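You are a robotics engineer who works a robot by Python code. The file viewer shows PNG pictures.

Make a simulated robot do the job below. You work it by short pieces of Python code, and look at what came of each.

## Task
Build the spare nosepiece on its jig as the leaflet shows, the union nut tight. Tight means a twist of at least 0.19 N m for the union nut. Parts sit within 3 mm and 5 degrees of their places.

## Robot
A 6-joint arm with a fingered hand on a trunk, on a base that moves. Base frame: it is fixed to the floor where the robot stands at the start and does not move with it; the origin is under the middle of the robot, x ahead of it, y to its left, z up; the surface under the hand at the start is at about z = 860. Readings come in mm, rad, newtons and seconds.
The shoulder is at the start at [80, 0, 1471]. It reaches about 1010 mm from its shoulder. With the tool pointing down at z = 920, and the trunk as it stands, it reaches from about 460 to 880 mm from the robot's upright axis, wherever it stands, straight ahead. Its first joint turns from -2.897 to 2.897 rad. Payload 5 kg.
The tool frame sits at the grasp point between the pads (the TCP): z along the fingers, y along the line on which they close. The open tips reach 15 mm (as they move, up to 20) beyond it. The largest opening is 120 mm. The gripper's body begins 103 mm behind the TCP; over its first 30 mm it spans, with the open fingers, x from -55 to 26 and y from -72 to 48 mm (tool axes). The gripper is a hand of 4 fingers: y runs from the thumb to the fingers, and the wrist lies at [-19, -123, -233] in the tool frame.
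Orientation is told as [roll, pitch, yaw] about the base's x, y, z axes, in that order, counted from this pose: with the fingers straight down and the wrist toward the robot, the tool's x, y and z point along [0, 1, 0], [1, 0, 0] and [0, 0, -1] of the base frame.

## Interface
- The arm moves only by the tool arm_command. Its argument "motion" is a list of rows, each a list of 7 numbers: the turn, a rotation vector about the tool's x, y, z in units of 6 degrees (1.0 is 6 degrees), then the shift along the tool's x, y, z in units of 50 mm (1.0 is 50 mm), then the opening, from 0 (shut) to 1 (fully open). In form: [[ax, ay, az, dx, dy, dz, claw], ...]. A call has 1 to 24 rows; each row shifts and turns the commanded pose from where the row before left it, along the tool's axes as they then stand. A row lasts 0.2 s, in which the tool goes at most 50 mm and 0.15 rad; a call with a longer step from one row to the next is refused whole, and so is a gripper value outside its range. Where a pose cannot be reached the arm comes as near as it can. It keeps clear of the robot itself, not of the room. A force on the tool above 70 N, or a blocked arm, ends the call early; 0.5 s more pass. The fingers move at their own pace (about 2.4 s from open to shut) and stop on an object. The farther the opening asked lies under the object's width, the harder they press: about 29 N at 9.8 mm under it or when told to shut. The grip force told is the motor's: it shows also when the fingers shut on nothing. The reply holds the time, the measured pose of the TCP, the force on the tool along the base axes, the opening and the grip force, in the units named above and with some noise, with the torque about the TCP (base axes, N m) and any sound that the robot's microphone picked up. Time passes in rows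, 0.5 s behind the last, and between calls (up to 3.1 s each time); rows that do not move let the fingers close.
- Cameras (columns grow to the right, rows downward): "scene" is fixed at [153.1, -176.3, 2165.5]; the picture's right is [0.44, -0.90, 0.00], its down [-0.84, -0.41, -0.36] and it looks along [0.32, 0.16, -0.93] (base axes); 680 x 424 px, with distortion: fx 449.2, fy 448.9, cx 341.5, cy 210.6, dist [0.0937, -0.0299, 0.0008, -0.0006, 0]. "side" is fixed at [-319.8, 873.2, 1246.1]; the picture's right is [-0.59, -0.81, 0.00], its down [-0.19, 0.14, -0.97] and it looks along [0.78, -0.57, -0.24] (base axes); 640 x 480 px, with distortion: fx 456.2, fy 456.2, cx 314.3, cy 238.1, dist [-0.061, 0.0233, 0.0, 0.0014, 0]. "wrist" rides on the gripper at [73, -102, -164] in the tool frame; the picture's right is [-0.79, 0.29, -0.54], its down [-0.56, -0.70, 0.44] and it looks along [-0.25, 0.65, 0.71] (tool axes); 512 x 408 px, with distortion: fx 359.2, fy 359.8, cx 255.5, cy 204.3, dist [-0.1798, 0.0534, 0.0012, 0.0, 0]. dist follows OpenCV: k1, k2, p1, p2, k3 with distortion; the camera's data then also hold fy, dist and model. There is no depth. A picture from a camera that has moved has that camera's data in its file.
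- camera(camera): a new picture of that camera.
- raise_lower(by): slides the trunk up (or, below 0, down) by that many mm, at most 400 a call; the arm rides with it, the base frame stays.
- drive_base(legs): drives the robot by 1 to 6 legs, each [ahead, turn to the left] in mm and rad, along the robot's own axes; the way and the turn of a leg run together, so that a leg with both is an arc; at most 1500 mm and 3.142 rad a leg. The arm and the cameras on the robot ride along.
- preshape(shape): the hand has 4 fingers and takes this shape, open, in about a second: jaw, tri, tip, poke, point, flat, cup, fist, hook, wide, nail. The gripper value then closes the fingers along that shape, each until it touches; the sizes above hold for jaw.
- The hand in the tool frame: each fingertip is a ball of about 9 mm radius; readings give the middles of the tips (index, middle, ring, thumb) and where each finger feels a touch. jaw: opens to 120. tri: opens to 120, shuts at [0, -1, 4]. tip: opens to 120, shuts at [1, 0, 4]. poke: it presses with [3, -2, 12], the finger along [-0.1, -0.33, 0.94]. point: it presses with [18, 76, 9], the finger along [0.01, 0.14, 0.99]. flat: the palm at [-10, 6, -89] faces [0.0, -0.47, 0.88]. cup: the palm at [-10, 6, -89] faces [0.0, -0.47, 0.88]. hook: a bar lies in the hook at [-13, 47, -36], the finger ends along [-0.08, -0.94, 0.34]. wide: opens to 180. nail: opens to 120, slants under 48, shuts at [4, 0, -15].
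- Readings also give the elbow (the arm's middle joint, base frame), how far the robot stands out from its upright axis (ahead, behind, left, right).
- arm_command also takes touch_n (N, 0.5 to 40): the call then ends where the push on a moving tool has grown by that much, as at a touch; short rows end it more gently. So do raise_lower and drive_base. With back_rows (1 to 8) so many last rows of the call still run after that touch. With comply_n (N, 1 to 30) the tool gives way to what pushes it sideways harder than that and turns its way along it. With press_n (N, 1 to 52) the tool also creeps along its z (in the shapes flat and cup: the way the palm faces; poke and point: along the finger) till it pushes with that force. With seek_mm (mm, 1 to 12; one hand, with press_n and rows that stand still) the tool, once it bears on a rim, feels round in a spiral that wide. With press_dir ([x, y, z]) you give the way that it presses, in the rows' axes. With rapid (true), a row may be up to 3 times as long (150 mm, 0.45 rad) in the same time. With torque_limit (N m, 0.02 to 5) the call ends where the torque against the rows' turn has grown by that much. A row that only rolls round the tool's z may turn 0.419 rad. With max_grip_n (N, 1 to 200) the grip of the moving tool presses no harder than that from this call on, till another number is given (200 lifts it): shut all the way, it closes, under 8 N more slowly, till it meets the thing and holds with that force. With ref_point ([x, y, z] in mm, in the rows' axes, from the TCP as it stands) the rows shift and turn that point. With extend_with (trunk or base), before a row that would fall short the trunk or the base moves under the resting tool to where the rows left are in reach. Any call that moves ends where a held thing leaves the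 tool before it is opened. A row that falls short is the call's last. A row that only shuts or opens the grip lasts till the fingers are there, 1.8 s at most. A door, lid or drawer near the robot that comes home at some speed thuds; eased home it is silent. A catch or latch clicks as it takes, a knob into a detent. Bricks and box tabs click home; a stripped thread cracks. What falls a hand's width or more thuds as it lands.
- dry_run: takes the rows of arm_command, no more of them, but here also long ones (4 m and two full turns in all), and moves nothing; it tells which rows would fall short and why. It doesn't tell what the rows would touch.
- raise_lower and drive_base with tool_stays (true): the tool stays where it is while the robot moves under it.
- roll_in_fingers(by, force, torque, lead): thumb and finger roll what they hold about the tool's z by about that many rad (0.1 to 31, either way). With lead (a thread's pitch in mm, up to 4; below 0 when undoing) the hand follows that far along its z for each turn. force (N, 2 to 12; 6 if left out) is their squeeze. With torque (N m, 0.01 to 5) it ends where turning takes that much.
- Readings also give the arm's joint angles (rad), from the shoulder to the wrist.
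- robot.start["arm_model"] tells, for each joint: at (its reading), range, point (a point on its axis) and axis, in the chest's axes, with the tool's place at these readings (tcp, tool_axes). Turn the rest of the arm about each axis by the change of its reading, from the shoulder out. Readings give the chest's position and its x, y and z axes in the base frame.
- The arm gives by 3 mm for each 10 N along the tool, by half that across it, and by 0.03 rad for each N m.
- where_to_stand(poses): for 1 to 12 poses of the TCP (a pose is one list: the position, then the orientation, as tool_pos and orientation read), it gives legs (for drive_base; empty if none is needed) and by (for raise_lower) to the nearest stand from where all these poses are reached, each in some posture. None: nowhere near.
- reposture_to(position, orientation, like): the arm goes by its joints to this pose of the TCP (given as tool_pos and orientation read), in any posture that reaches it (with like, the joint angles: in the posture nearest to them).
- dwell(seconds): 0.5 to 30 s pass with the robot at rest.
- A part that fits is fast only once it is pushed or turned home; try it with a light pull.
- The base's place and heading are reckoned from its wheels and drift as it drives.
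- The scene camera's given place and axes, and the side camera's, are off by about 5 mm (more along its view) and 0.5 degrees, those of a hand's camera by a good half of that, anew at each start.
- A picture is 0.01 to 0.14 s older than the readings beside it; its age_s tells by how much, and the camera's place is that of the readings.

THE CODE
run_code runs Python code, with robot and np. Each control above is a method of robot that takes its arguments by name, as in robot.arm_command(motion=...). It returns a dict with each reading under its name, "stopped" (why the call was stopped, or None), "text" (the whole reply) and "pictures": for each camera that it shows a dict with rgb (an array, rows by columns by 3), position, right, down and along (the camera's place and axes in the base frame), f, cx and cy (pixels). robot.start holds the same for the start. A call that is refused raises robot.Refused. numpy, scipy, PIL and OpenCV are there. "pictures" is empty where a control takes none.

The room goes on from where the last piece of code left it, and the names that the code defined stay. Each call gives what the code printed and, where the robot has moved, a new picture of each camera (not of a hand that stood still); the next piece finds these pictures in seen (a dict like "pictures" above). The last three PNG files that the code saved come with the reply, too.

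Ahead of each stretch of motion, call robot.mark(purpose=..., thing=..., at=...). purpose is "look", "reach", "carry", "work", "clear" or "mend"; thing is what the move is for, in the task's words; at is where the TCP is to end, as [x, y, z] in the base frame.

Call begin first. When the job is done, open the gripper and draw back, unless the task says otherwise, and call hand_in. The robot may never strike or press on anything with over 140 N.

Request:
begin()

```text
The code runs in /workdir/runs/start0.
t: 0.0
tool_pos: [687.2, 198.7, 1140.7]
orientation: [-0.001, -0.001, 0.0]
contact_force: [-0.8, 1.0, 0.2]
moment: [0.04, -0.02, -0.01]
finger_gap: 119.7
grasp_force: 0.0
shape: jaw
fingertips: [[8.3, 67.8, 4.2], [-14.0, 69.3, 4.8], [-36.2, 69.2, -0.2], [0.3, -68.6, 1.7]]
joint angles: [-0.356, 0.583, 0.0, 1.812, -0.215, -1.775, 0.244]
elbow: [322.9, 88.6, 1152.0]
trunk travel left (down, up): [-750.0, 90.0]
robot x, y, heading: [-0.2, -1.1, -0.003]
stands out: [778.0, 296.0, 338.0, 338.0]
chest position: [1.1, 0.7, 1470.3]
chest axes: [[1.0, 0.0, -0.0001], [0.0, 1.0, -0.0001], [0.0001, 0.0001, 1.0]]
at 0 s; pictures: scene, wrist, side
```

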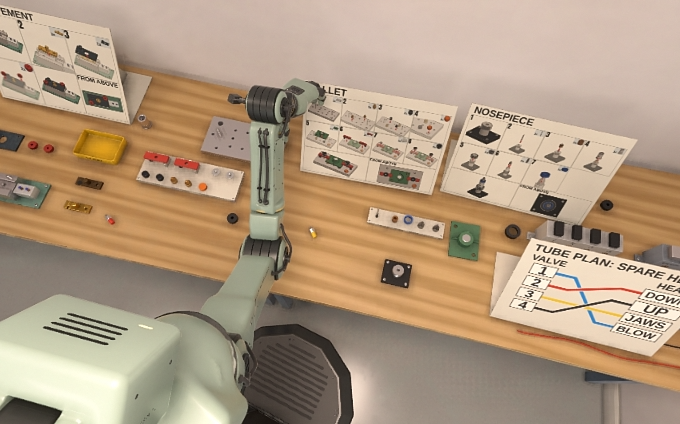

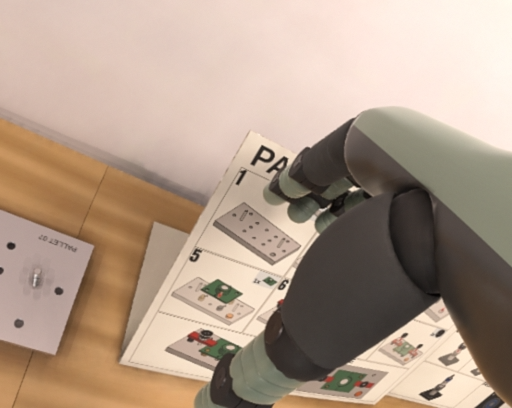

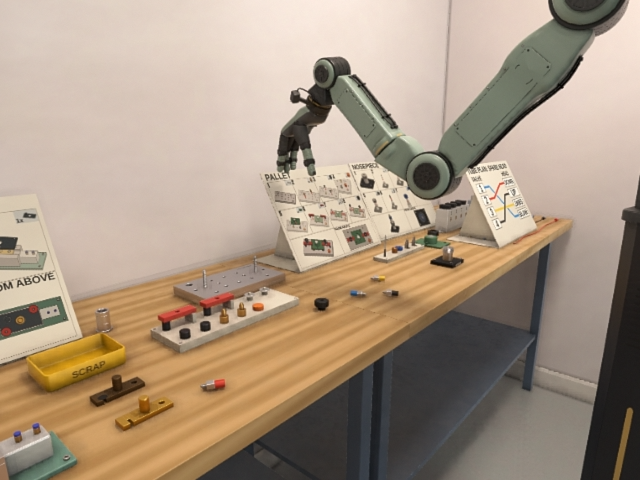

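```python
import cv2, json
from PIL import Image
print(robot.start.keys())
for k,v in robot.start.items():
    if k not in('pictures','text'): print(k,v)
for c,p in robot.start['pictures'].items():
    print(c,{k:(v if k!='rgb' else v.shape) for k,v in p.items()})
def crop(p,x0,y0,x1,y1,s,name):
    im=p['rgb'] if isinstance(p,dict) else p
    im=np.asarray(im)[y0:y1,x0:x1]
    im=cv2.resize(im,None,fx=s,fy=s,interpolation=cv2.INTER_CUBIC)
    Image.fromarray(im).save(name)
P=robot.start['pictures']
crop(P['scene'],430,90,650,235,5,'a.png')
crop(P['scene'],350,190,530,300,6,'b.png')
crop(P['side'],330,150,480,310,6,'c.png')
```

```text
dict_keys(['stopped', 'text', 't', 'tool_pos', 'orientation', 'contact_force', 'moment', 'finger_gap', 'grasp_force', 'shape', 'fingertips', 'joint angles', 'elbow', 'trunk travel left (down, up)', 'robot x, y, heading', 'stands out', 'chest position', 'chest axes', 'pictures', 'arm_model'])
stopped None
t 0.0
tool_pos [687.2, 198.7, 1140.7]
orientation [-0.001, -0.001, 0.0]
contact_force [-0.8, 1.0, 0.2]
moment [0.04, -0.02, -0.01]
finger_gap 119.7
grasp_force 0.0
shape jaw
fingertips [[8.3, 67.8, 4.2], [-14.0, 69.3, 4.8], [-36.2, 69.2, -0.2], [0.3, -68.6, 1.7]]
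joint angles [-0.356, 0.583, 0.0, 1.812, -0.215, -1.775, 0.244]
elbow [322.9, 88.6, 1152.0]
trunk travel left (down, up) [-750.0, 90.0]
robot x, y, heading [-0.2, -1.1, -0.003]
stands out [778.0, 296.0, 338.0, 338.0]
chest position [1.1, 0.7, 1470.3]
chest axes [[1.0, 0.0, -0.0001], [0.0, 1.0, -0.0001], [0.0001, 0.0001, 1.0]]
arm_model {'at': [-0.35552, 0.58259, 0.0, 1.81165, -0.21537, -1.77448, 0.24417], 'range': [[-2.86234, 2.86234], [-1.15192, 2.16421], [0.0, 0.0], [0.03491, 2.56563], [-2.86234, 2.86234], [-2.00713, 2.00713], [-3.00197, 3.00197]], 'point': [[79.8, -0.1, 105.1], [79.9, -0.1, 0.1], [142.9, 23.3, -101.9], [320.2, 89.2, -318.5], [416.1, 124.8, -265.1], [563.3, 179.5, -95.5], [605.5, 179.5, -151.4]], 'axis': [[0.0001, 0.0001, -1.0], [0.3482, -0.9374, 0.0], [0.0, 0.0, 0.0], [0.3482, -0.9374, 0.0], [0.6371, 0.2366, 0.7336], [0.1931, -0.9704, 0.1452], [0.6019, 0.0002, -0.7986]], 'slides': [False, False, False, False, False, False, False], 'tcp': [686.3, 199.0, -328.5], 'tool_axes': [[-0.0001, 1.0, 0.0002], [1.0, 0.0001, 0.0001], [0.0001, 0.0002, -1.0]]}
scene {'position': array([ 153.1, -176.3, 2165.5]), 'right': array([ 0.4411, -0.8975,  0.    ]), 'down': array([-0.8382, -0.4119, -0.3573]), 'along': array([ 0.3207,  0.1576, -0.934 ]), 'f': 449.2, 'cx': 341.5, 'cy': 210.6, 'fy': 448.9, 'dist': array([ 0.0937, -0.0299,  0.0008, -0.0006,  0.    ]), 'model': 'radial', 'age_s': 0.038, 'rgb': (424, 680, 3)}
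wrist {'position': array([ 586.5,  271.1, 1306.3]), 'right': array([ 0.2894, -0.789 ,  0.542 ]), 'down': array([-0.7004, -0.5605, -0.4418]), 'along': array([ 0.6524, -0.2518, -0.7149]), 'f': 359.2, 'cx': 255.5, 'cy': 204.3, 'fy': 359.8, 'dist': array([-0.1798,  0.0534,  0.0012,  0.    ,  0.    ]), 'model': 'radial', 'age_s': 0.036, 'rgb': (408, 512, 3)}
side {'position': array([-319.8,  873.2, 1246.1]), 'right': array([-0.5894, -0.8079,  0.    ]), 'down': array([-0.1932,  0.141 , -0.971 ]), 'along': array([ 0.7844, -0.5723, -0.2392]), 'f': 456.2, 'cx': 314.3, 'cy': 238.1, 'fy': 456.2, 'dist': array([-0.061 ,  0.0233,  0.    ,  0.0014,  0.    ]), 'model': 'radial', 'age_s': 0.029, 'rgb': (480, 640, 3)}
at 0 s; pictures: a.png, b.png, c.png
```

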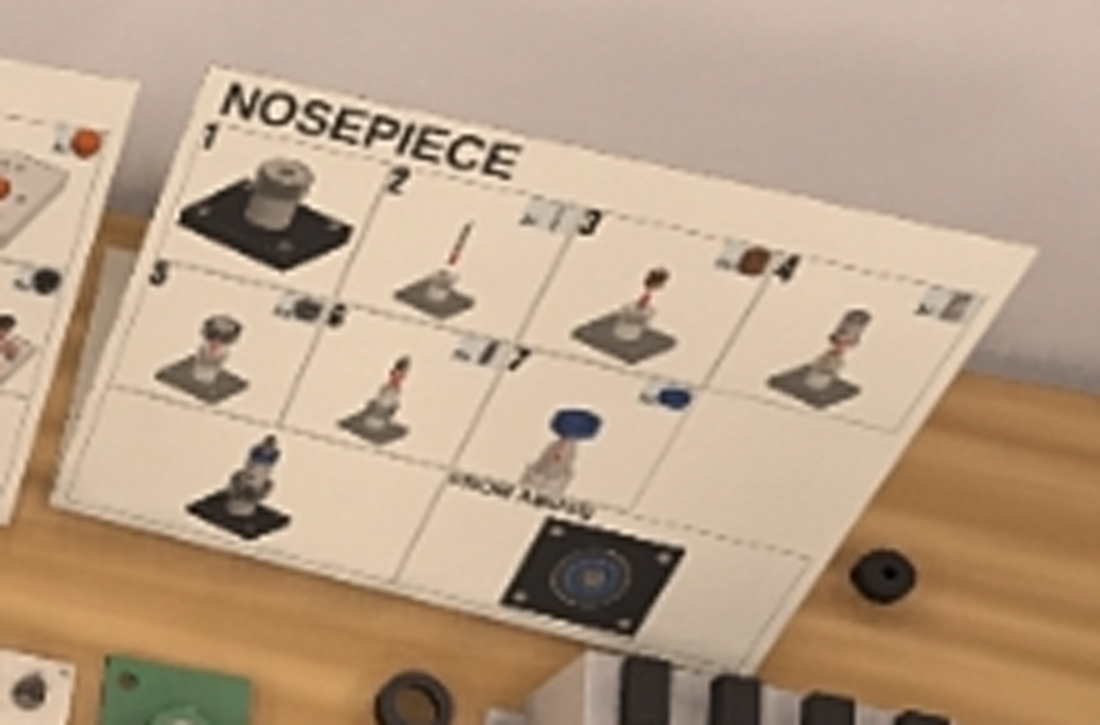

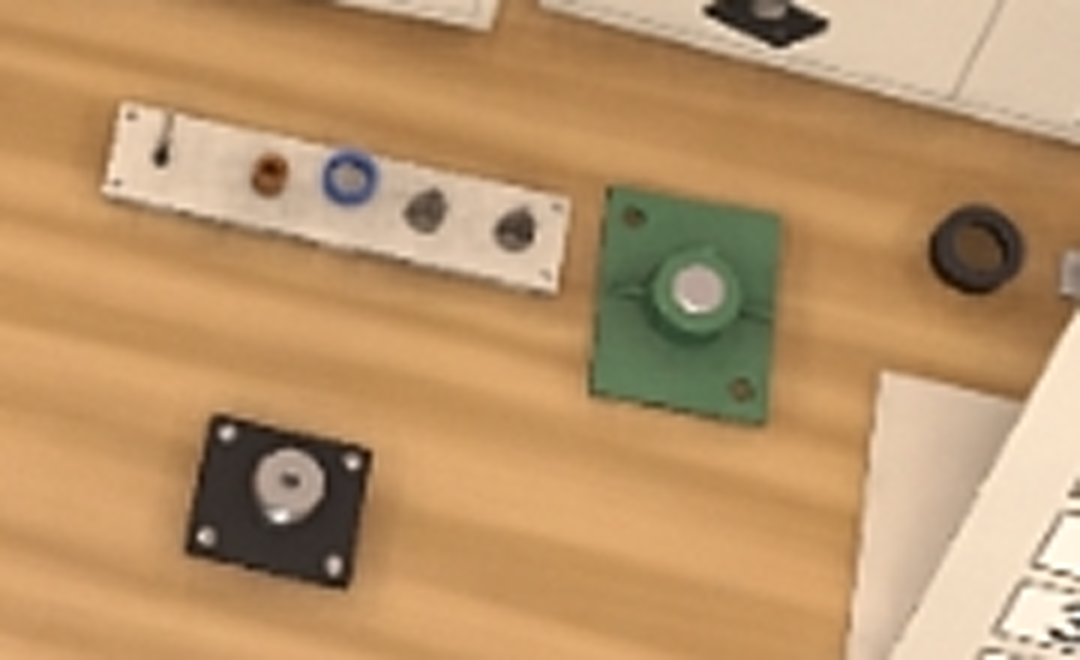

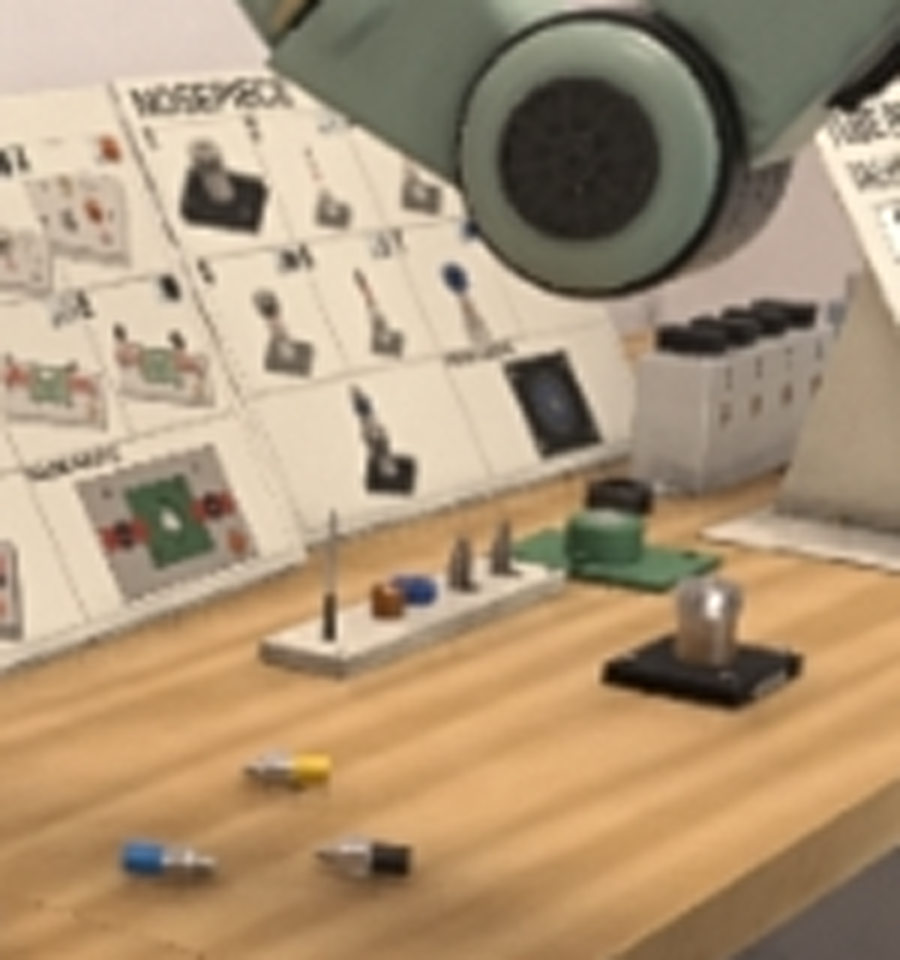

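```python
from scipy.spatial.transform import Rotation as Rot
def K(p): return np.array([[p['f'],0,p['cx']],[0,p.get('fy',p['f']),p['cy']],[0,0,1.]])
def Rc(p): 
    M=np.array([p['right'],p['down'],p['along']],float)
    u,s,vt=np.linalg.svd(M); return u@vt
def ray(p,uv):
    n=cv2.undistortPointsIter(np.array([[uv]],float),K(p),np.array(p['dist'],float),None,None,(3,100,1e-9))[0,0]
    d=Rc(p).T@np.array([n[0],n[1],1.]); return np.array(p['position'],float),d/np.linalg.norm(d)
def onz(p,uv,z):
    o,d=ray(p,uv); return o+d*(z-o[2])/d[2]
def proj(p,X):
    X=np.atleast_2d(np.array(X,float)); Y=(X-np.array(p['position']))@Rc(p).T
    return cv2.projectPoints(Y,np.zeros(3),np.zeros(3),K(p),np.array(p['dist'],float))[0][:,0].squeeze()
def tri(*obs):
    A=np.zeros((3,3));b=np.zeros(3);rs=[ray(p,uv) for p,uv in obs]
    for o,d in rs:
        M=np.eye(3)-np.outer(d,d);A+=M;b+=M@o
    X=np.linalg.solve(A,b)
    return X,[round(float(np.linalg.norm(np.cross(X-o,d))),2) for o,d in rs]
def avg(cam,n=8):
    ps=[robot.camera(camera=cam)['pictures'][cam] for i in range(n)]
    p=dict(ps[-1]); p['rgb']=np.mean([np.asarray(q['rgb'],float) for q in ps],0).round().astype(np.uint8)
    for k in('position','right','down','along'): p[k]=np.mean([q[k] for q in ps],0)
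    return p
np.set_printoptions(precision=2,suppress=True,linewidth=150)
r=robot.camera(camera='scene'); print(r['text'])
S0=avg('scene');D0=avg('side')
def sb(x,y): return (350+(x+.5)/6-.5,190+(y+.5)/6-.5)
def sc(x,y): return (330+(x+.5)/6-.5,150+(y+.5)/6-.5)
for n,a,b in [('jigtop',(289,482),(709,585)),('pinbase',(161,160),(329,638)),('pintop',(172,110),(334,510)),('brown',(270,170),(387,588)),('blue',(350,177),(414,582)),('n1',(428,195),(463,538)),('n2',(520,212),(505,522)),('green',(698,288),(605,515)),('blk',(978,245),(620,485))]:
    print(n,*tri((S0,sb(*a)),(D0,sc(*b))))
for uv in [(472,104),(637,139),(581,226),(441,190)]:
    print(uv,onz(S0,uv,860))
crop(S0,430,90,650,235,6,'a.png')
crop(S0,350,190,550,300,6,'b.png')
crop(D0,330,150,480,310,6,'c.png')
```

```text
taken
jigtop [ 488.68 -190.72  905.58] [5.99, 5.99]
pinbase [622.65 -66.53 869.78] [7.02, 7.02]
pintop [623.92 -66.87 935.61] [7.8, 7.8]
brown [ 636.05 -119.64  884.49] [7.61, 7.61]
blue [ 652.7  -157.1   878.21] [7.71, 7.71]
n1 [ 654.35 -195.56  895.91] [7.33, 7.33]
n2 [ 665.38 -239.92  896.35] [7.92, 7.92]
green [ 671.97 -332.72  885.46] [7.23, 7.23]
blk [ 759.06 -450.41  871.42] [8.36, 8.36]
(472, 104) [1142.51 -181.62  860.  ]
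(637, 139) [1239.27 -696.39  860.  ]
(581, 226) [ 874.58 -623.65  860.  ]
(441, 190) [ 802.28 -206.92  860.  ]
at 0 s; pictures: a.png, b.png, c.png
```

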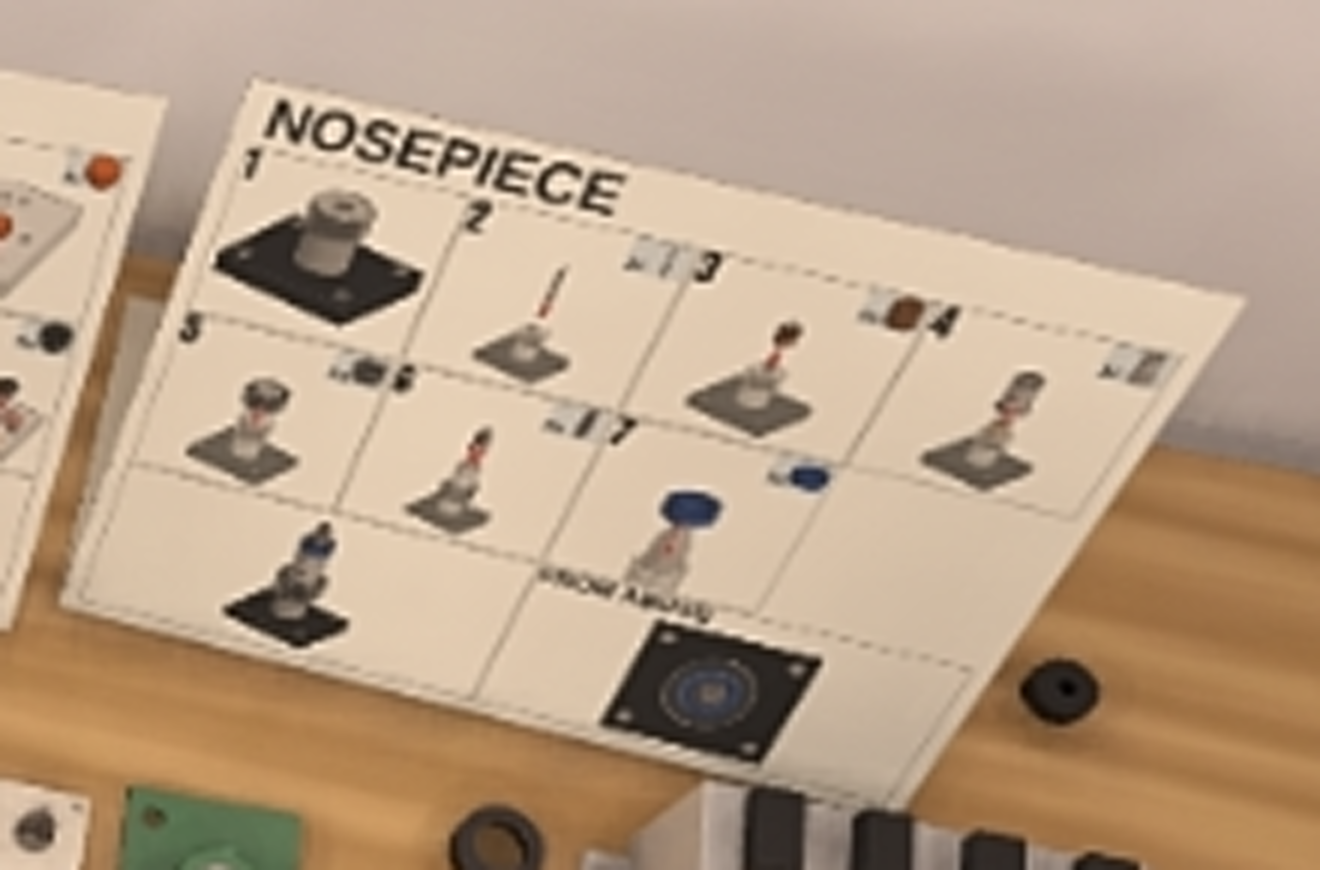

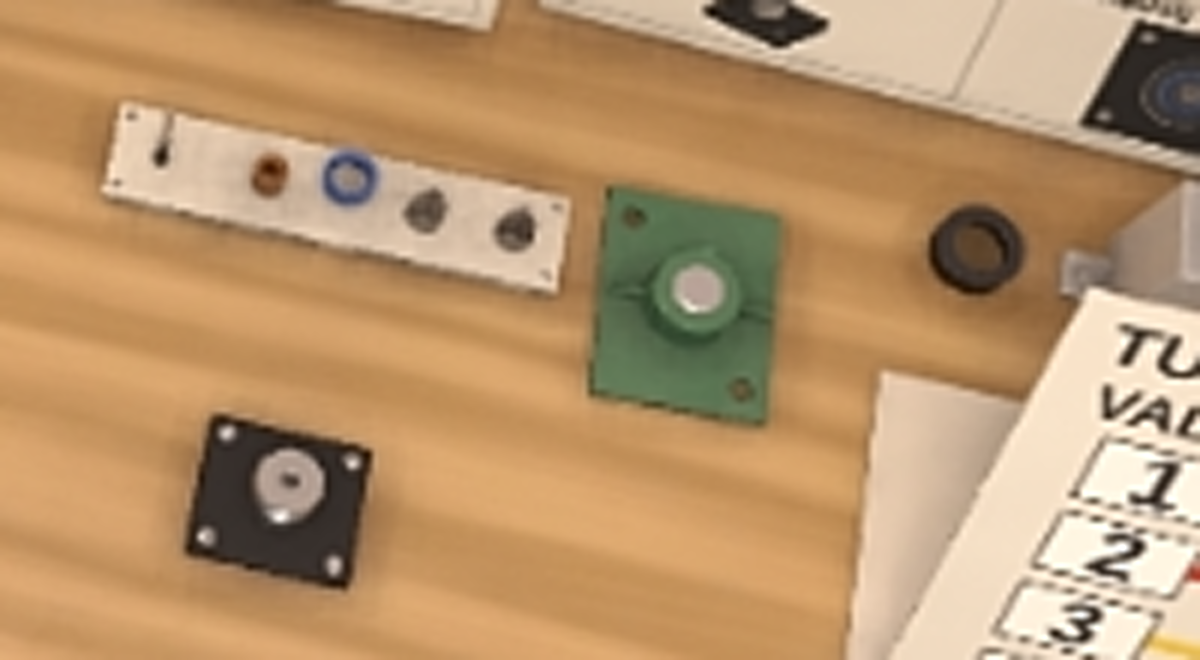

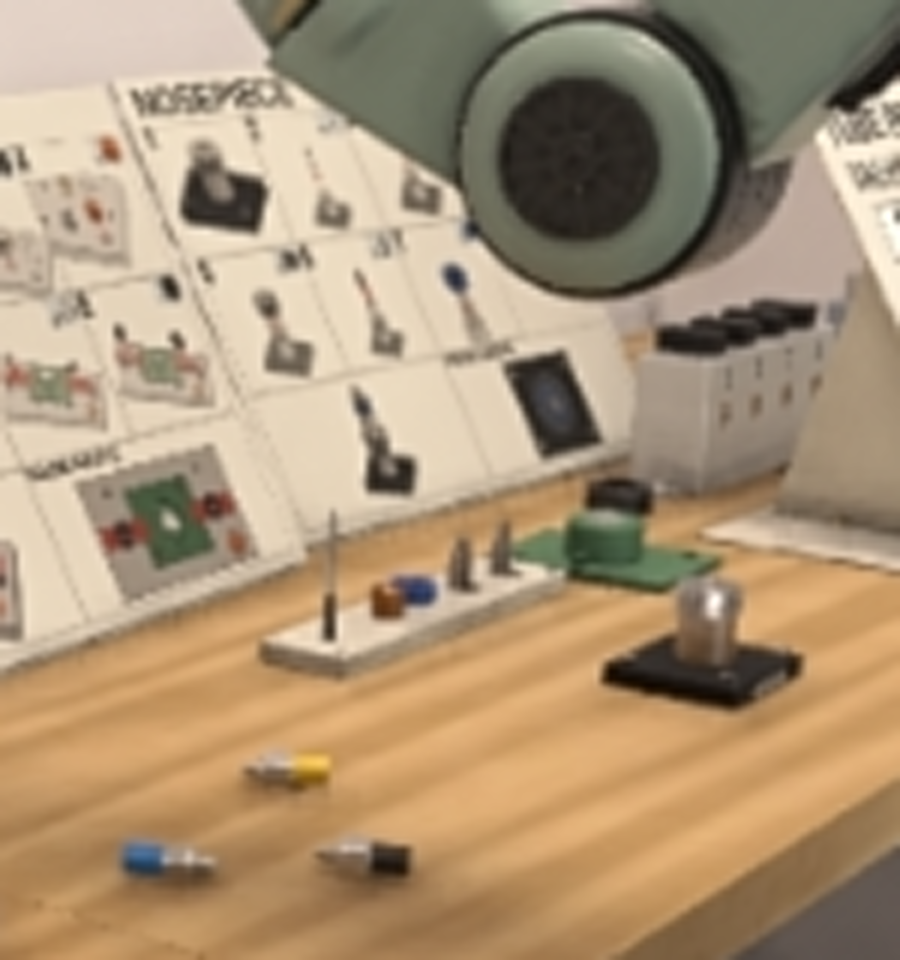

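```python
print('NP topleft',*tri((S0,(472,103)),(D0,(348.2,163.4))))
print('pallet topleft',*tri((S0,(305,82)),(D0,(260,174))))
print('tube topleft',*tri((S0,(531,238)),(D0,(466,167))))
print('sleeve',*tri((S0,(143,119)),(D0,(103,310))))
print('bench front',onz(S0,(0,235),860),onz(S0,(680,383),860))
print('bench back',onz(S0,(130,62),860),onz(S0,(680,173),860))
print('tube base',onz(S0,(497,252),860),onz(S0,(490,317),860),onz(S0,(653,356),860))
crop(S0,0,60,260,250,5,'a.png')
crop(D0,0,250,340,450,4,'b.png')
crop(S0,440,170,680,400,5,'c.png')
```

```text
NP topleft [ 939.56 -185.3  1120.44] [8.99, 8.99]
pallet topleft [ 802.56  250.81 1121.34] [8.97, 8.97]
tube topleft [ 638.92 -446.69 1116.18] [13.65, 13.65]
sleeve [582.25 731.2  907.35] [8.51, 8.51]
bench front [ 92.53 907.23 860.  ] [ 559.23 -959.5   860.  ]
bench back [773.39 943.19 860.  ] [1174.52 -838.96  860.  ]
tube base [ 687.11 -429.27  860.  ] [ 497.89 -472.98  860.  ] [ 595.56 -886.08  860.  ]
at 0 s; pictures: a.png, b.png, c.png
```

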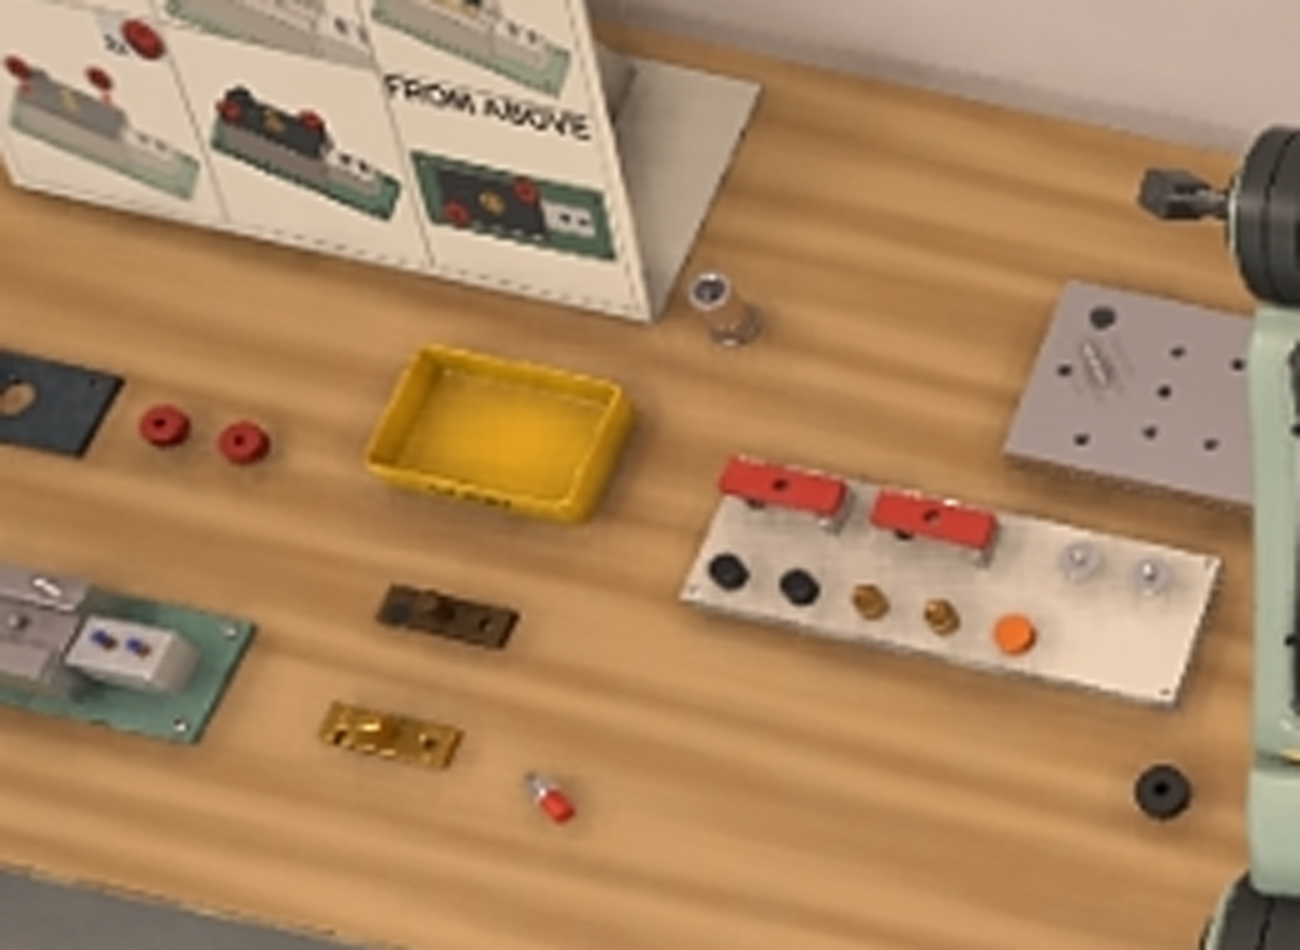

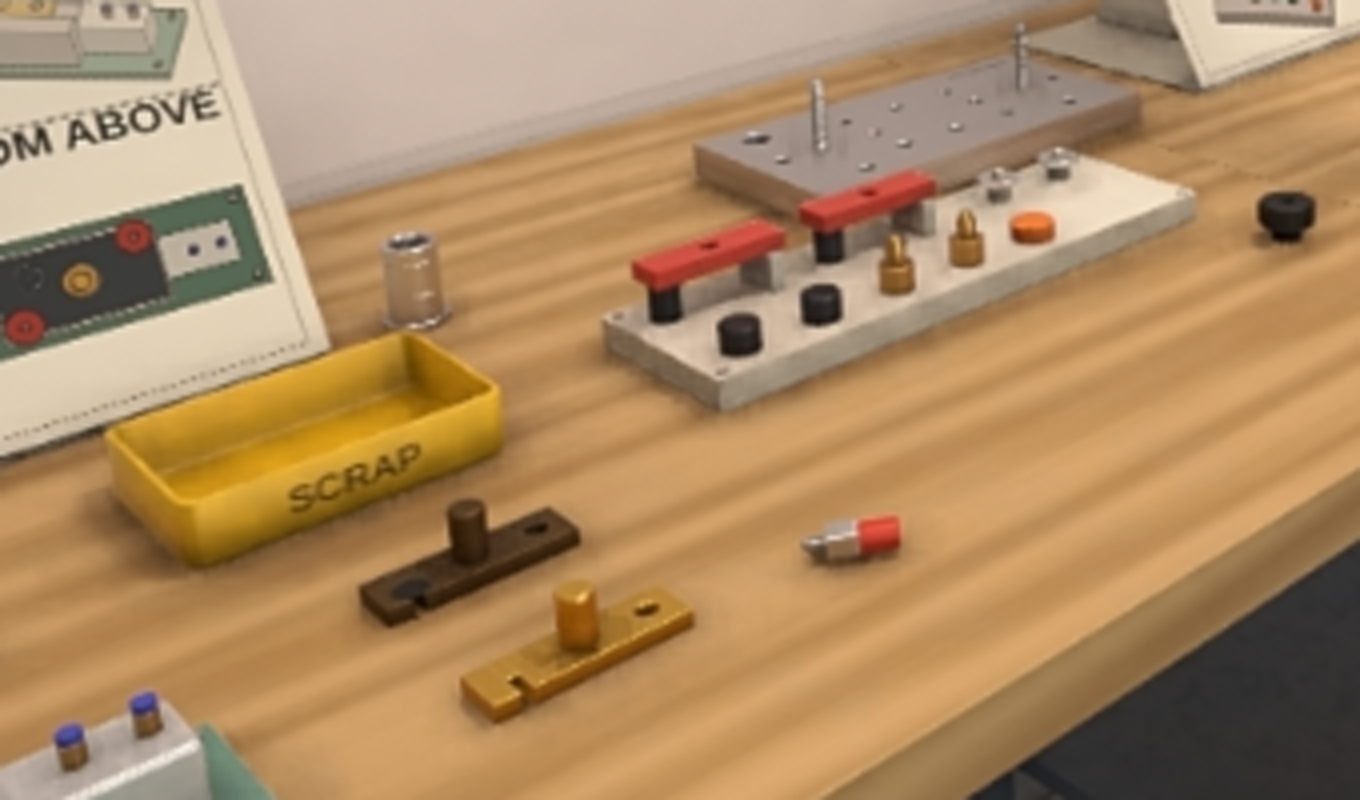

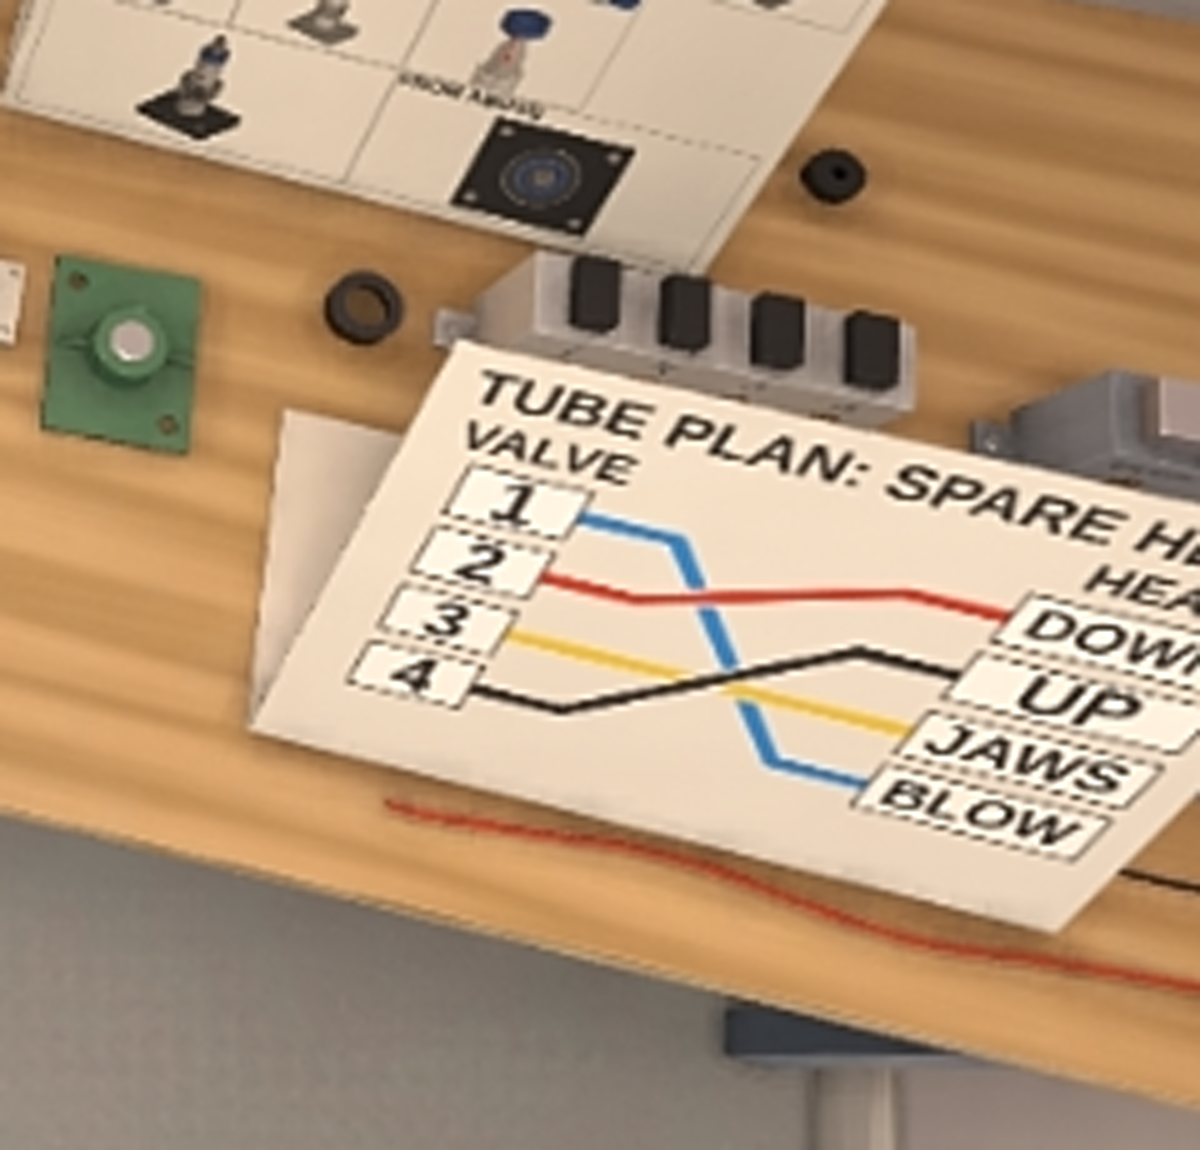

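```python
from scipy.optimize import least_squares
R0=np.array([[0,1,0],[1,0,0],[0,0,-1.]]).T
def Rof(o): return Rot.from_euler('xyz',o).as_matrix()@R0
def oof(R): return Rot.from_matrix(R@R0.T).as_euler('xyz')
AM=robot.start['arm_model']
def fk(q,chest=(1.1,0.7,1470.3),head=0):
    R=np.eye(3);t=np.zeros(3);pts=[]
    for i in range(7):
        a=np.array(AM['axis'][i]);p=np.array(AM['point'][i])
        pts.append(R@p+t)
        if np.linalg.norm(a)<.5: continue
        Ri=Rot.from_rotvec(a/np.linalg.norm(a)*(q[i]-AM['at'][i])).as_matrix()
        t=R@(p-Ri@p)+t;R=R@Ri
    H=Rot.from_euler('z',head).as_matrix()
    return H@(R@np.array(AM['tcp'])+t)+chest,H@R@np.array(AM['tool_axes']).T,np.array(pts)@H.T+chest
idx=[0,1,3,4,5,6];LO=np.array(AM['range'])[idx,0];HI=np.array(AM['range'])[idx,1]
def ik(p,R,q0=None,**kw):
    q0=np.array(AM['at'] if q0 is None else q0,float)
    def f(x):
        q=np.zeros(7);q[idx]=x;pp,RR,_=fk(q,**kw)
        return np.r_[(pp-p)/200,Rot.from_matrix(RR@R.T).as_rotvec()]
    s=least_squares(f,np.clip(q0[idx],LO+1e-3,HI-1e-3),bounds=(LO,HI))
    q=np.zeros(7);q[idx]=s.x;return q,np.linalg.norm(s.fun)
for nm,p,yaw in [('jig',(489,-191,930),0),('jig',(489,-191,930),-.8),('jig',(489,-191,930),.8),('jig',(489,-191,930),-1.6),('jig',(489,-191,930),1.6),('pin',(622,-66,920),0),('bush',(636,-120,885),0),('nut',(759,-450,875),0),('nut',(759,-450,875),-.6),('nut',(759,-450,875),-1.2),('sleeve',(582,731,890),0),('sleeve',(582,731,890),.8)]:
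    q,e=ik(np.array(p,float),Rof([0,0,yaw]));pts=fk(q)[2]
    print(nm,yaw,q,round(e,3),'elbow',pts[3].round(),'wr',pts[5].round())
W0=robot.start['pictures']['wrist']
Rs=Rof(robot.start['orientation']);ps=np.array(robot.start['tool_pos'])
CAMP=Rs.T@(W0['position']-ps);CAMR=Rc(W0)@Rs
print(CAMP,CAMR)
def wcam(p,R):
    d=dict(W0);d['position']=np.array(p)+R@CAMP;M=CAMR@R.T;d['right'],d['down'],d['along']=M;return d
mask=np.zeros((408,512),np.uint8)
cv2.fillPoly(mask,[np.array([(190,408),(215,360),(270,320),(300,250),(265,190),(300,150),(370,105),(420,108),(512,150),(512,408),(495,408),(440,295),(330,365),(270,408)])],1)
BL=np.array([802,-207,860.]);BR=np.array([875,-624,860.]);TL=np.array([940,-185,1120.])
def LF(a,b): return BL+(BR-BL)*a+(TL-BL)*b
G=np.array([LF(a,b) for a in np.linspace(.05,.97,7) for b in (.38,.6,.85)]+[LF(.25,.1),LF(.25,.25)])
res=[]
for x in (560,620,680,720):
 for y in (-80,-140,-200,-260,-320):
  for z in (1000,1050,1100,1150):
   for yaw in np.arange(-1.6,.1,.2):
    for tilt in (0,.25,.5):
     R=Rof([0,0,yaw])@Rot.from_rotvec([-tilt,0,0]).as_matrix()
     c=wcam((x,y,z),R);uv=proj(c,G)
     if uv.min()<3 or uv[:,0].max()>508 or uv[:,1].max()>404 or ((G-c['position'])@c['along']).min()<50: continue
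     if mask[uv[:,1].astype(int),uv[:,0].astype(int)].any(): continue
     A=cv2.contourArea(proj(c,[LF(.25,.35),LF(.5,.35),LF(.5,.85),LF(.25,.85)]).astype(np.float32))
     res.append((round(A),x,y,z,round(yaw,1),tilt))
res.sort(reverse=True);print(*res[:25],sep='\n')
print([r for r in res if r[5]==0][:10])
print([r for r in res if r[2]>=-200][:10])
```

```text
jig 0 [ 0.64 -0.03  0.    2.01  0.37 -1.45 -0.58] 0.0 elbow [ 103.  -16. 1062.] wr [ 366. -210. 1163.]
jig -0.8 [ 0.36 -0.09  0.    2.07 -0.26 -1.39  0.4 ] 0.0 elbow [  84.   -1. 1061.] wr [ 389. -116. 1163.]
jig 0.8 [ 0.72  0.19  0.    1.75  0.67 -1.83 -1.3 ] 0.0 elbow [ 168.  -75. 1078.] wr [ 417. -293. 1163.]
jig -1.6 [ 0.17  0.08  0.    1.89 -0.66 -1.8   1.22] 0.0 elbow [ 150.  -11. 1067.] wr [ 473.  -68. 1163.]
jig 1.6 [ 0.63  0.33  0.    1.5   0.62 -2.01 -1.95] 0.212 elbow [ 216.  -99. 1098.] wr [ 489. -299. 1146.]
pin 0 [ 0.2   0.14  0.    1.78  0.13 -1.29 -0.2 ] 0.0 elbow [ 173.  -18. 1073.] wr [ 499.  -85. 1153.]
bush 0 [ 0.31  0.19  0.    1.61  0.2  -1.19 -0.33] 0.0 elbow [ 190.  -35. 1078.] wr [ 513. -139. 1118.]
nut 0 [ 0.68  0.98  0.    0.21  0.6  -0.61 -1.05] 0.23 elbow [ 360. -227. 1277.] wr [ 594. -417. 1115.]
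nut -0.6 [ 0.61  0.97  0.    0.21 -0.01 -0.47  0.  ] 0.12 elbow [ 375. -205. 1274.] wr [ 621. -376. 1109.]
nut -1.2 [ 0.52  0.98  0.    0.21 -0.61 -0.65  1.06] 0.162 elbow [ 393. -178. 1275.] wr [ 653. -327. 1111.]
sleeve 0 [-1.05  1.01  0.    0.21 -0.71 -0.71  1.43] 0.472 elbow [ 263.  318. 1288.] wr [ 416.  583. 1136.]
sleeve 0.8 [-0.97  1.    0.    0.21 -0.25 -0.41  0.37] 0.356 elbow [ 286.  301. 1283.] wr [ 458.  552. 1127.]
[  72.23 -100.53 -165.77] [[-0.79  0.29 -0.54]
 [-0.56 -0.7   0.44]
 [-0.25  0.65  0.72]]
(10990, 680, -320, 1050, np.float64(-0.6), 0.5)
(10518, 720, -260, 1100, np.float64(-1.0), 0)
(9905, 720, -260, 1100, np.float64(-0.8), 0)
(9444, 680, -320, 1150, np.float64(-0.6), 0.25)
(9436, 720, -260, 1100, np.float64(-1.0), 0.25)
(9239, 720, -260, 1050, np.float64(-1.0), 0.5)
(8935, 680, -260, 1150, np.float64(-1.0), 0)
(8921, 720, -260, 1050, np.float64(-0.8), 0.5)
(8724, 720, -260, 1150, np.float64(-1.0), 0)
(8700, 680, -260, 1100, np.float64(-0.8), 0.25)
(8542, 720, -260, 1100, np.float64(-0.8), 0.5)
(8530, 680, -260, 1050, np.float64(-0.8), 0.5)
(8363, 620, -320, 1150, np.float64(-0.6), 0.25)
(8293, 720, -260, 1150, np.float64(-0.8), 0)
(8248, 680, -260, 1150, np.float64(-0.8), 0)
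(8176, 680, -260, 1100, np.float64(-0.8), 0.5)
(8029, 720, -260, 1150, np.float64(-0.8), 0.5)
(7975, 620, -260, 1150, np.float64(-0.8), 0)
(7959, 720, -260, 1150, np.float64(-0.8), 0.25)
(7755, 680, -260, 1150, np.float64(-0.8), 0.25)
(7515, 620, -260, 1100, np.float64(-0.8), 0.5)
(7449, 720, -200, 1100, np.float64(-1.0), 0)
(7376, 560, -320, 1150, np.float64(-0.6), 0.25)
(7321, 620, -260, 1150, np.float64(-0.6), 0)
(7307, 620, -260, 1150, np.float64(-0.8), 0.25)
[(10518, 720, -260, 1100, np.float64(-1.0), 0), (9905, 720, -260, 1100, np.float64(-0.8), 0), (8935, 680, -260, 1150, np.float64(-1.0), 0), (8724, 720, -260, 1150, np.float64(-1.0), 0), (8293, 720, -260, 1150, np.float64(-0.8), 0), (8248, 680, -260, 1150, np.float64(-0.8), 0), (7975, 620, -260, 1150, np.float64(-0.8), 0), (7449, 720, -200, 1100, np.float64(-1.0), 0), (7321, 620, -260, 1150, np.float64(-0.6), 0), (7305, 680, -200, 1100, np.float64(-0.8), 0)]
[(7449, 720, -200, 1100, np.float64(-1.0), 0), (7305, 680, -200, 1100, np.float64(-0.8), 0), (7269, 720, -200, 1050, np.float64(-1.2), 0.25), (7246, 680, -200, 1100, np.float64(-1.2), 0.25), (7005, 720, -200, 1050, np.float64(-1.0), 0.25), (6762, 720, -200, 1150, np.float64(-1.2), 0), (6729, 720, -200, 1100, np.float64(-1.2), 0.25), (6691, 680, -200, 1150, np.float64(-1.0), 0), (6676, 680, -200, 1100, np.float64(-1.0), 0.25), (6609, 680, -200, 1050, np.float64(-1.2), 0.5)]
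at 0 s; pictures: none, as the robot has not moved
```

```python
G=np.array([LF(a,b) for a in np.linspace(.25,.97,5) for b in (.62,.85)]+[LF(a,b) for a in np.linspace(.05,.75,5) for b in (.36,.6)]+[LF(.25,.1),LF(.25,.25)])
nL=np.cross(BR-BL,TL-BL);nL/=np.linalg.norm(nL);print(nL)
res=[]
for x in (640,680,720,760):
 for y in (-200,-240,-280,-320):
  for z in (980,1010,1040,1070,1100,1130):
   for yaw in np.arange(-1.3,-.2,.15):
    for tilt in (0,.2,.4,.6):
     R=Rof([0,0,yaw])@Rot.from_rotvec([-tilt,0,0]).as_matrix()
     c=wcam((x,y,z),R);uv=proj(c,G)
     if uv.min()<3 or uv[:,0].max()>508 or uv[:,1].max()>404 or ((G-c['position'])@c['along']).min()<50: continue
     if mask[uv[:,1].astype(int),uv[:,0].astype(int)].any(): continue
     A=cv2.contourArea(proj(c,[LF(.25,.35),LF(.5,.35),LF(.5,.6),LF(.25,.6)]).astype(np.float32))
     tip=np.array([x,y,z])+R@[0,90,14]
     res.append((round(A),x,y,z,round(float(yaw),2),tilt,round((tip-BL)@nL),round(np.linalg.norm(c['position']-LF(.4,.5)))))
res.sort(reverse=True)
for r in res[:30]:
    R=Rof([0,0,r[4]])@Rot.from_rotvec([-r[5],0,0]).as_matrix()
    q,e=ik(np.array(r[1:4],float),R);print(r,round(e,3),fk(q)[2][3].round())
```

```text
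[-0.87 -0.15  0.47]
(6206, 720, -320, 1070, -0.7, 0.2, 138, 371) 0.0 [ 295.  -97. 1136.]
(5977, 760, -280, 1040, -0.85, 0, 85, 335) 0.0 [ 353.  -93. 1180.]
(5825, 680, -320, 1070, -0.7, 0.2, 173, 398) 0.0 [ 267.  -92. 1118.]
(5667, 720, -320, 1100, -0.7, 0, 144, 383) 0.0 [ 339. -123. 1178.]
(5611, 720, -320, 1100, -0.7, 0.2, 152, 390) 0.0 [ 305. -102. 1144.]
(5594, 760, -280, 1040, -1.15, 0.2, 115, 328) 0.0 [ 349.  -61. 1168.]
(5568, 760, -280, 1040, -0.85, 0.2, 93, 346) 0.0 [ 321.  -72. 1148.]
(5559, 760, -280, 1040, -1.0, 0.2, 104, 337) 0.0 [ 334.  -66. 1156.]
(5527, 760, -280, 1010, -0.85, 0.4, 89, 340) 0.0 [ 285.  -53. 1120.]
(5439, 760, -280, 1010, -1.0, 0.4, 99, 331) 0.0 [ 302.  -47. 1130.]
(5320, 760, -280, 1070, -1.0, 0, 110, 348) 0.0 [ 368.  -90. 1194.]
(5283, 760, -280, 1070, -0.85, 0, 99, 355) 0.0 [ 360.  -96. 1187.]
(5279, 760, -280, 1040, -0.85, 0.4, 103, 353) 0.0 [ 290.  -55. 1123.]
(5276, 720, -280, 1070, -0.7, 0, 124, 382) 0.0 [ 326.  -99. 1159.]
(5218, 680, -320, 1100, -0.55, 0, 171, 415) 0.0 [ 310. -128. 1157.]
(5216, 720, -280, 1040, -0.85, 0.4, 137, 376) 0.0 [ 257.  -50. 1105.]
(5210, 760, -280, 1040, -1.0, 0.4, 113, 344) 0.0 [ 307.  -48. 1133.]
(5112, 720, -280, 1070, -0.85, 0.2, 142, 384) 0.0 [ 299.  -71. 1132.]
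(5107, 760, -280, 1010, -0.85, 0.6, 99, 347) 0.0 [ 259.  -41. 1105.]
(5089, 760, -280, 1040, -0.85, 0.6, 114, 357) 0.0 [ 263.  -42. 1107.]
(5088, 760, -280, 1070, -0.85, 0.2, 107, 363) 0.0 [ 329.  -75. 1154.]
(5077, 760, -280, 1070, -1.0, 0.2, 118, 355) 0.0 [ 341.  -68. 1162.]
(5050, 760, -280, 980, -0.85, 0.6, 85, 339) 0.0 [ 258.  -41. 1104.]
(5038, 680, -280, 1040, -0.85, 0.4, 172, 402) 0.0 [ 224.  -44. 1090.]
(5036, 640, -320, 1040, -0.55, 0.4, 195, 434) 0.0 [ 185.  -63. 1080.]
(5029, 720, -280, 1010, -0.85, 0.6, 134, 372) 0.0 [ 223.  -35. 1088.]
(5016, 680, -280, 1070, -0.85, 0.2, 177, 407) 0.0 [ 270.  -66. 1114.]
(5008, 760, -280, 1070, -0.85, 0.6, 128, 369) 0.0 [ 268.  -43. 1110.]
(5004, 720, -280, 980, -0.85, 0.6, 120, 365) 0.0 [ 220.  -34. 1087.]
(4999, 760, -280, 1070, -0.85, 0.4, 117, 368) 0.0 [ 297.  -57. 1128.]
at 0 s; pictures: none, as the robot has not moved
```

```python
from scipy.spatial.transform import Slerp
from scipy.interpolate import CubicSpline
class St: pass
S=St();S.p=np.array([687.2,198.7,1140.7]);S.R=Rof([0,0,0]);S.g=1.0;S.r=robot.start
def show(r,more=()):
    ks=['stopped','t','tool_pos','orientation','contact_force','moment','finger_gap','grasp_force','fingertips']+list(more)
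    print('; '.join(f"{k}={r.get(k)}" for k in ks))
    for l in r['text'].split('\n'):
        if l.split(':')[0] not in ('t','tool_pos','orientation','contact_force','moment','finger_gap','grasp_force','shape','fingertips','joint angles','elbow','trunk travel left (down, up)','robot x, y, heading','stands out','chest position','chest axes'): print('   |',l)
def rows_from(poses,p=None,R=None):
    p=S.p.copy() if p is None else p;R=S.R.copy() if R is None else R;out=[]
    for pp,RR,g in poses:
        d=R.T@(pp-p);w=Rot.from_matrix(R.T@RR).as_rotvec()
        out.append([float(v) for v in np.r_[w/np.radians(6),d/50,np.clip(g,0,1)]]);p,R=pp,RR
    return out
def path(pts,R1=None,g1=None,step=40,astep=.11,nmin=2,rfrac=1.0,hold=0):
    pts=np.vstack([S.p,np.atleast_2d(np.array(pts,float))]);R1=S.R if R1 is None else R1;g1=S.g if g1 is None else g1
    P=pts
    for it in range(4):
        if len(P)<3: break
        Q=[P[0]]
        for i in range(len(P)-1):
            if i>0: Q.append(.75*P[i]+.25*P[i+1])
            if i<len(P)-2: Q.append(.25*P[i]+.75*P[i+1])
        Q.append(P[-1]);P=np.array(Q)
    s=np.r_[0,np.cumsum(np.linalg.norm(np.diff(P,axis=0),axis=1))];L=s[-1]
    w=Rot.from_matrix(S.R.T@R1).as_rotvec()
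    n=int(max(nmin,np.ceil(1.25*L/step),np.ceil(1.25*np.linalg.norm(w)/astep/rfrac)))
    v=np.minimum(1,np.minimum(np.arange(n)+.6,n-np.arange(n)-.4)/max(1,.2*n));u=np.cumsum(v)/v.sum()
    out=[]
    for t in u:
        pp=np.array([np.interp(t*L,s,P[:,k]) for k in range(3)]) if L>1e-9 else P[-1]
        out.append((pp,S.R@Rot.from_rotvec(w*min(1,t/rfrac)).as_matrix(),g1))
    return out+[out[-1]]*hold
def sync(r):
    S.p=np.array(r['tool_pos'],float);S.R=Rof(r['orientation'])
def run(poses,quiet=False,**kw):
    while poses:
        ch,poses=poses[:24],poses[24:]
        r=robot.arm_command(motion=rows_from(ch),**kw);S.r=r;S.g=ch[-1][2]
        if r['stopped'] or any(k in kw for k in('press_n','comply_n','ref_point')): sync(r)
        else: S.p,S.R=ch[-1][0].copy(),ch[-1][1].copy()
        if r['stopped']: break
    if not quiet: show(r);print('   cmd',S.p,oof(S.R).round(3).tolist())
    return r
def go(pts,R1=None,g1=None,step=40,astep=.11,nmin=2,rfrac=1.0,hold=0,**kw): return run(path(pts,R1,g1,step,astep,nmin,rfrac,hold),**kw)
def mark(pu,th,at): robot.mark(purpose=pu,thing=th,at=[round(float(v),1) for v in at])
Rl=Rof([0,0,-.85])@Rot.from_rotvec([-.1,0,0]).as_matrix();pl=[735,-275,1060]
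ps_=path([pl],Rl,30/120);print(len(ps_));print(robot.dry_run(motion=rows_from(ps_))['text'])
mark('look','leaflet',pl)
r=robot.preshape(shape='tip');show(r)
r=run(ps_);print(r['text'])
W1=avg('wrist');crop(W1,0,0,512,408,3,'a.png')
```

```text
16
every row is in reach
fingertips at the last pose, as now bent (base frame): [[785.0, -320.0, 1064.0], [770.0, -336.0, 1063.0], [753.0, -350.0, 1068.0], [689.0, -223.0, 1053.0]]
stopped=None; t=0.9; tool_pos=[687.0, 198.7, 1140.8]; orientation=[-0.001, -0.001, 0.0]; contact_force=[0.8, 0.3, 0.0]; moment=[-0.03, -0.01, 0.01]; finger_gap=116.0; grasp_force=0.0; fingertips=[[0.2, 64.0, 5.5], [-12.4, -4.0, -50.5], [-32.8, -8.0, -63.2], [-0.2, -69.7, 1.9]]
stopped=None; t=4.5; tool_pos=[737.0, -275.3, 1061.8]; orientation=[-0.002, -0.097, -0.846]; contact_force=[0.6, 0.3, 0.1]; moment=[-0.01, 0.05, -0.01]; finger_gap=30.3; grasp_force=0.2; fingertips=[[0.6, 23.8, 4.7], [-11.6, -4.6, -55.7], [-33.0, -7.8, -65.1], [-0.1, -25.0, 2.8]]
   | joints allow a turn about the tool's z of: [1.396, -2.094]
   cmd [ 735. -275. 1060.] [-0.0, -0.1, -0.85]
t: 4.5
tool_pos: [737.0, -275.3, 1061.8]
orientation: [-0.002, -0.097, -0.846]
contact_force: [0.6, 0.3, 0.1]
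moment: [-0.01, 0.05, -0.01]
finger_gap: 30.3
grasp_force: 0.2
shape: tip
fingertips: [[0.6, 23.8, 4.7], [-11.6, -4.6, -55.7], [-33.0, -7.8, -65.1], [-0.1, -25.0, 2.8]]
joint angles: [0.316, 0.588, 0.0, 1.484, -0.356, -1.414, 0.464]
elbow: [324.9, -82.2, 1155.8]
joints allow a turn about the tool's z of: [1.396, -2.094]
trunk travel left (down, up): [-750.0, 90.0]
robot x, y, heading: [-0.2, -1.1, -0.003]
stands out: [781.0, 296.0, 338.0, 338.0]
chest position: [1.0, 0.3, 1470.3]
chest axes: [[1.0, 0.0, 0.0], [0.0, 1.0, 0.0002], [0.0, -0.0002, 1.0]]
at 4 s; pictures: scene, wrist, side, a.png
```

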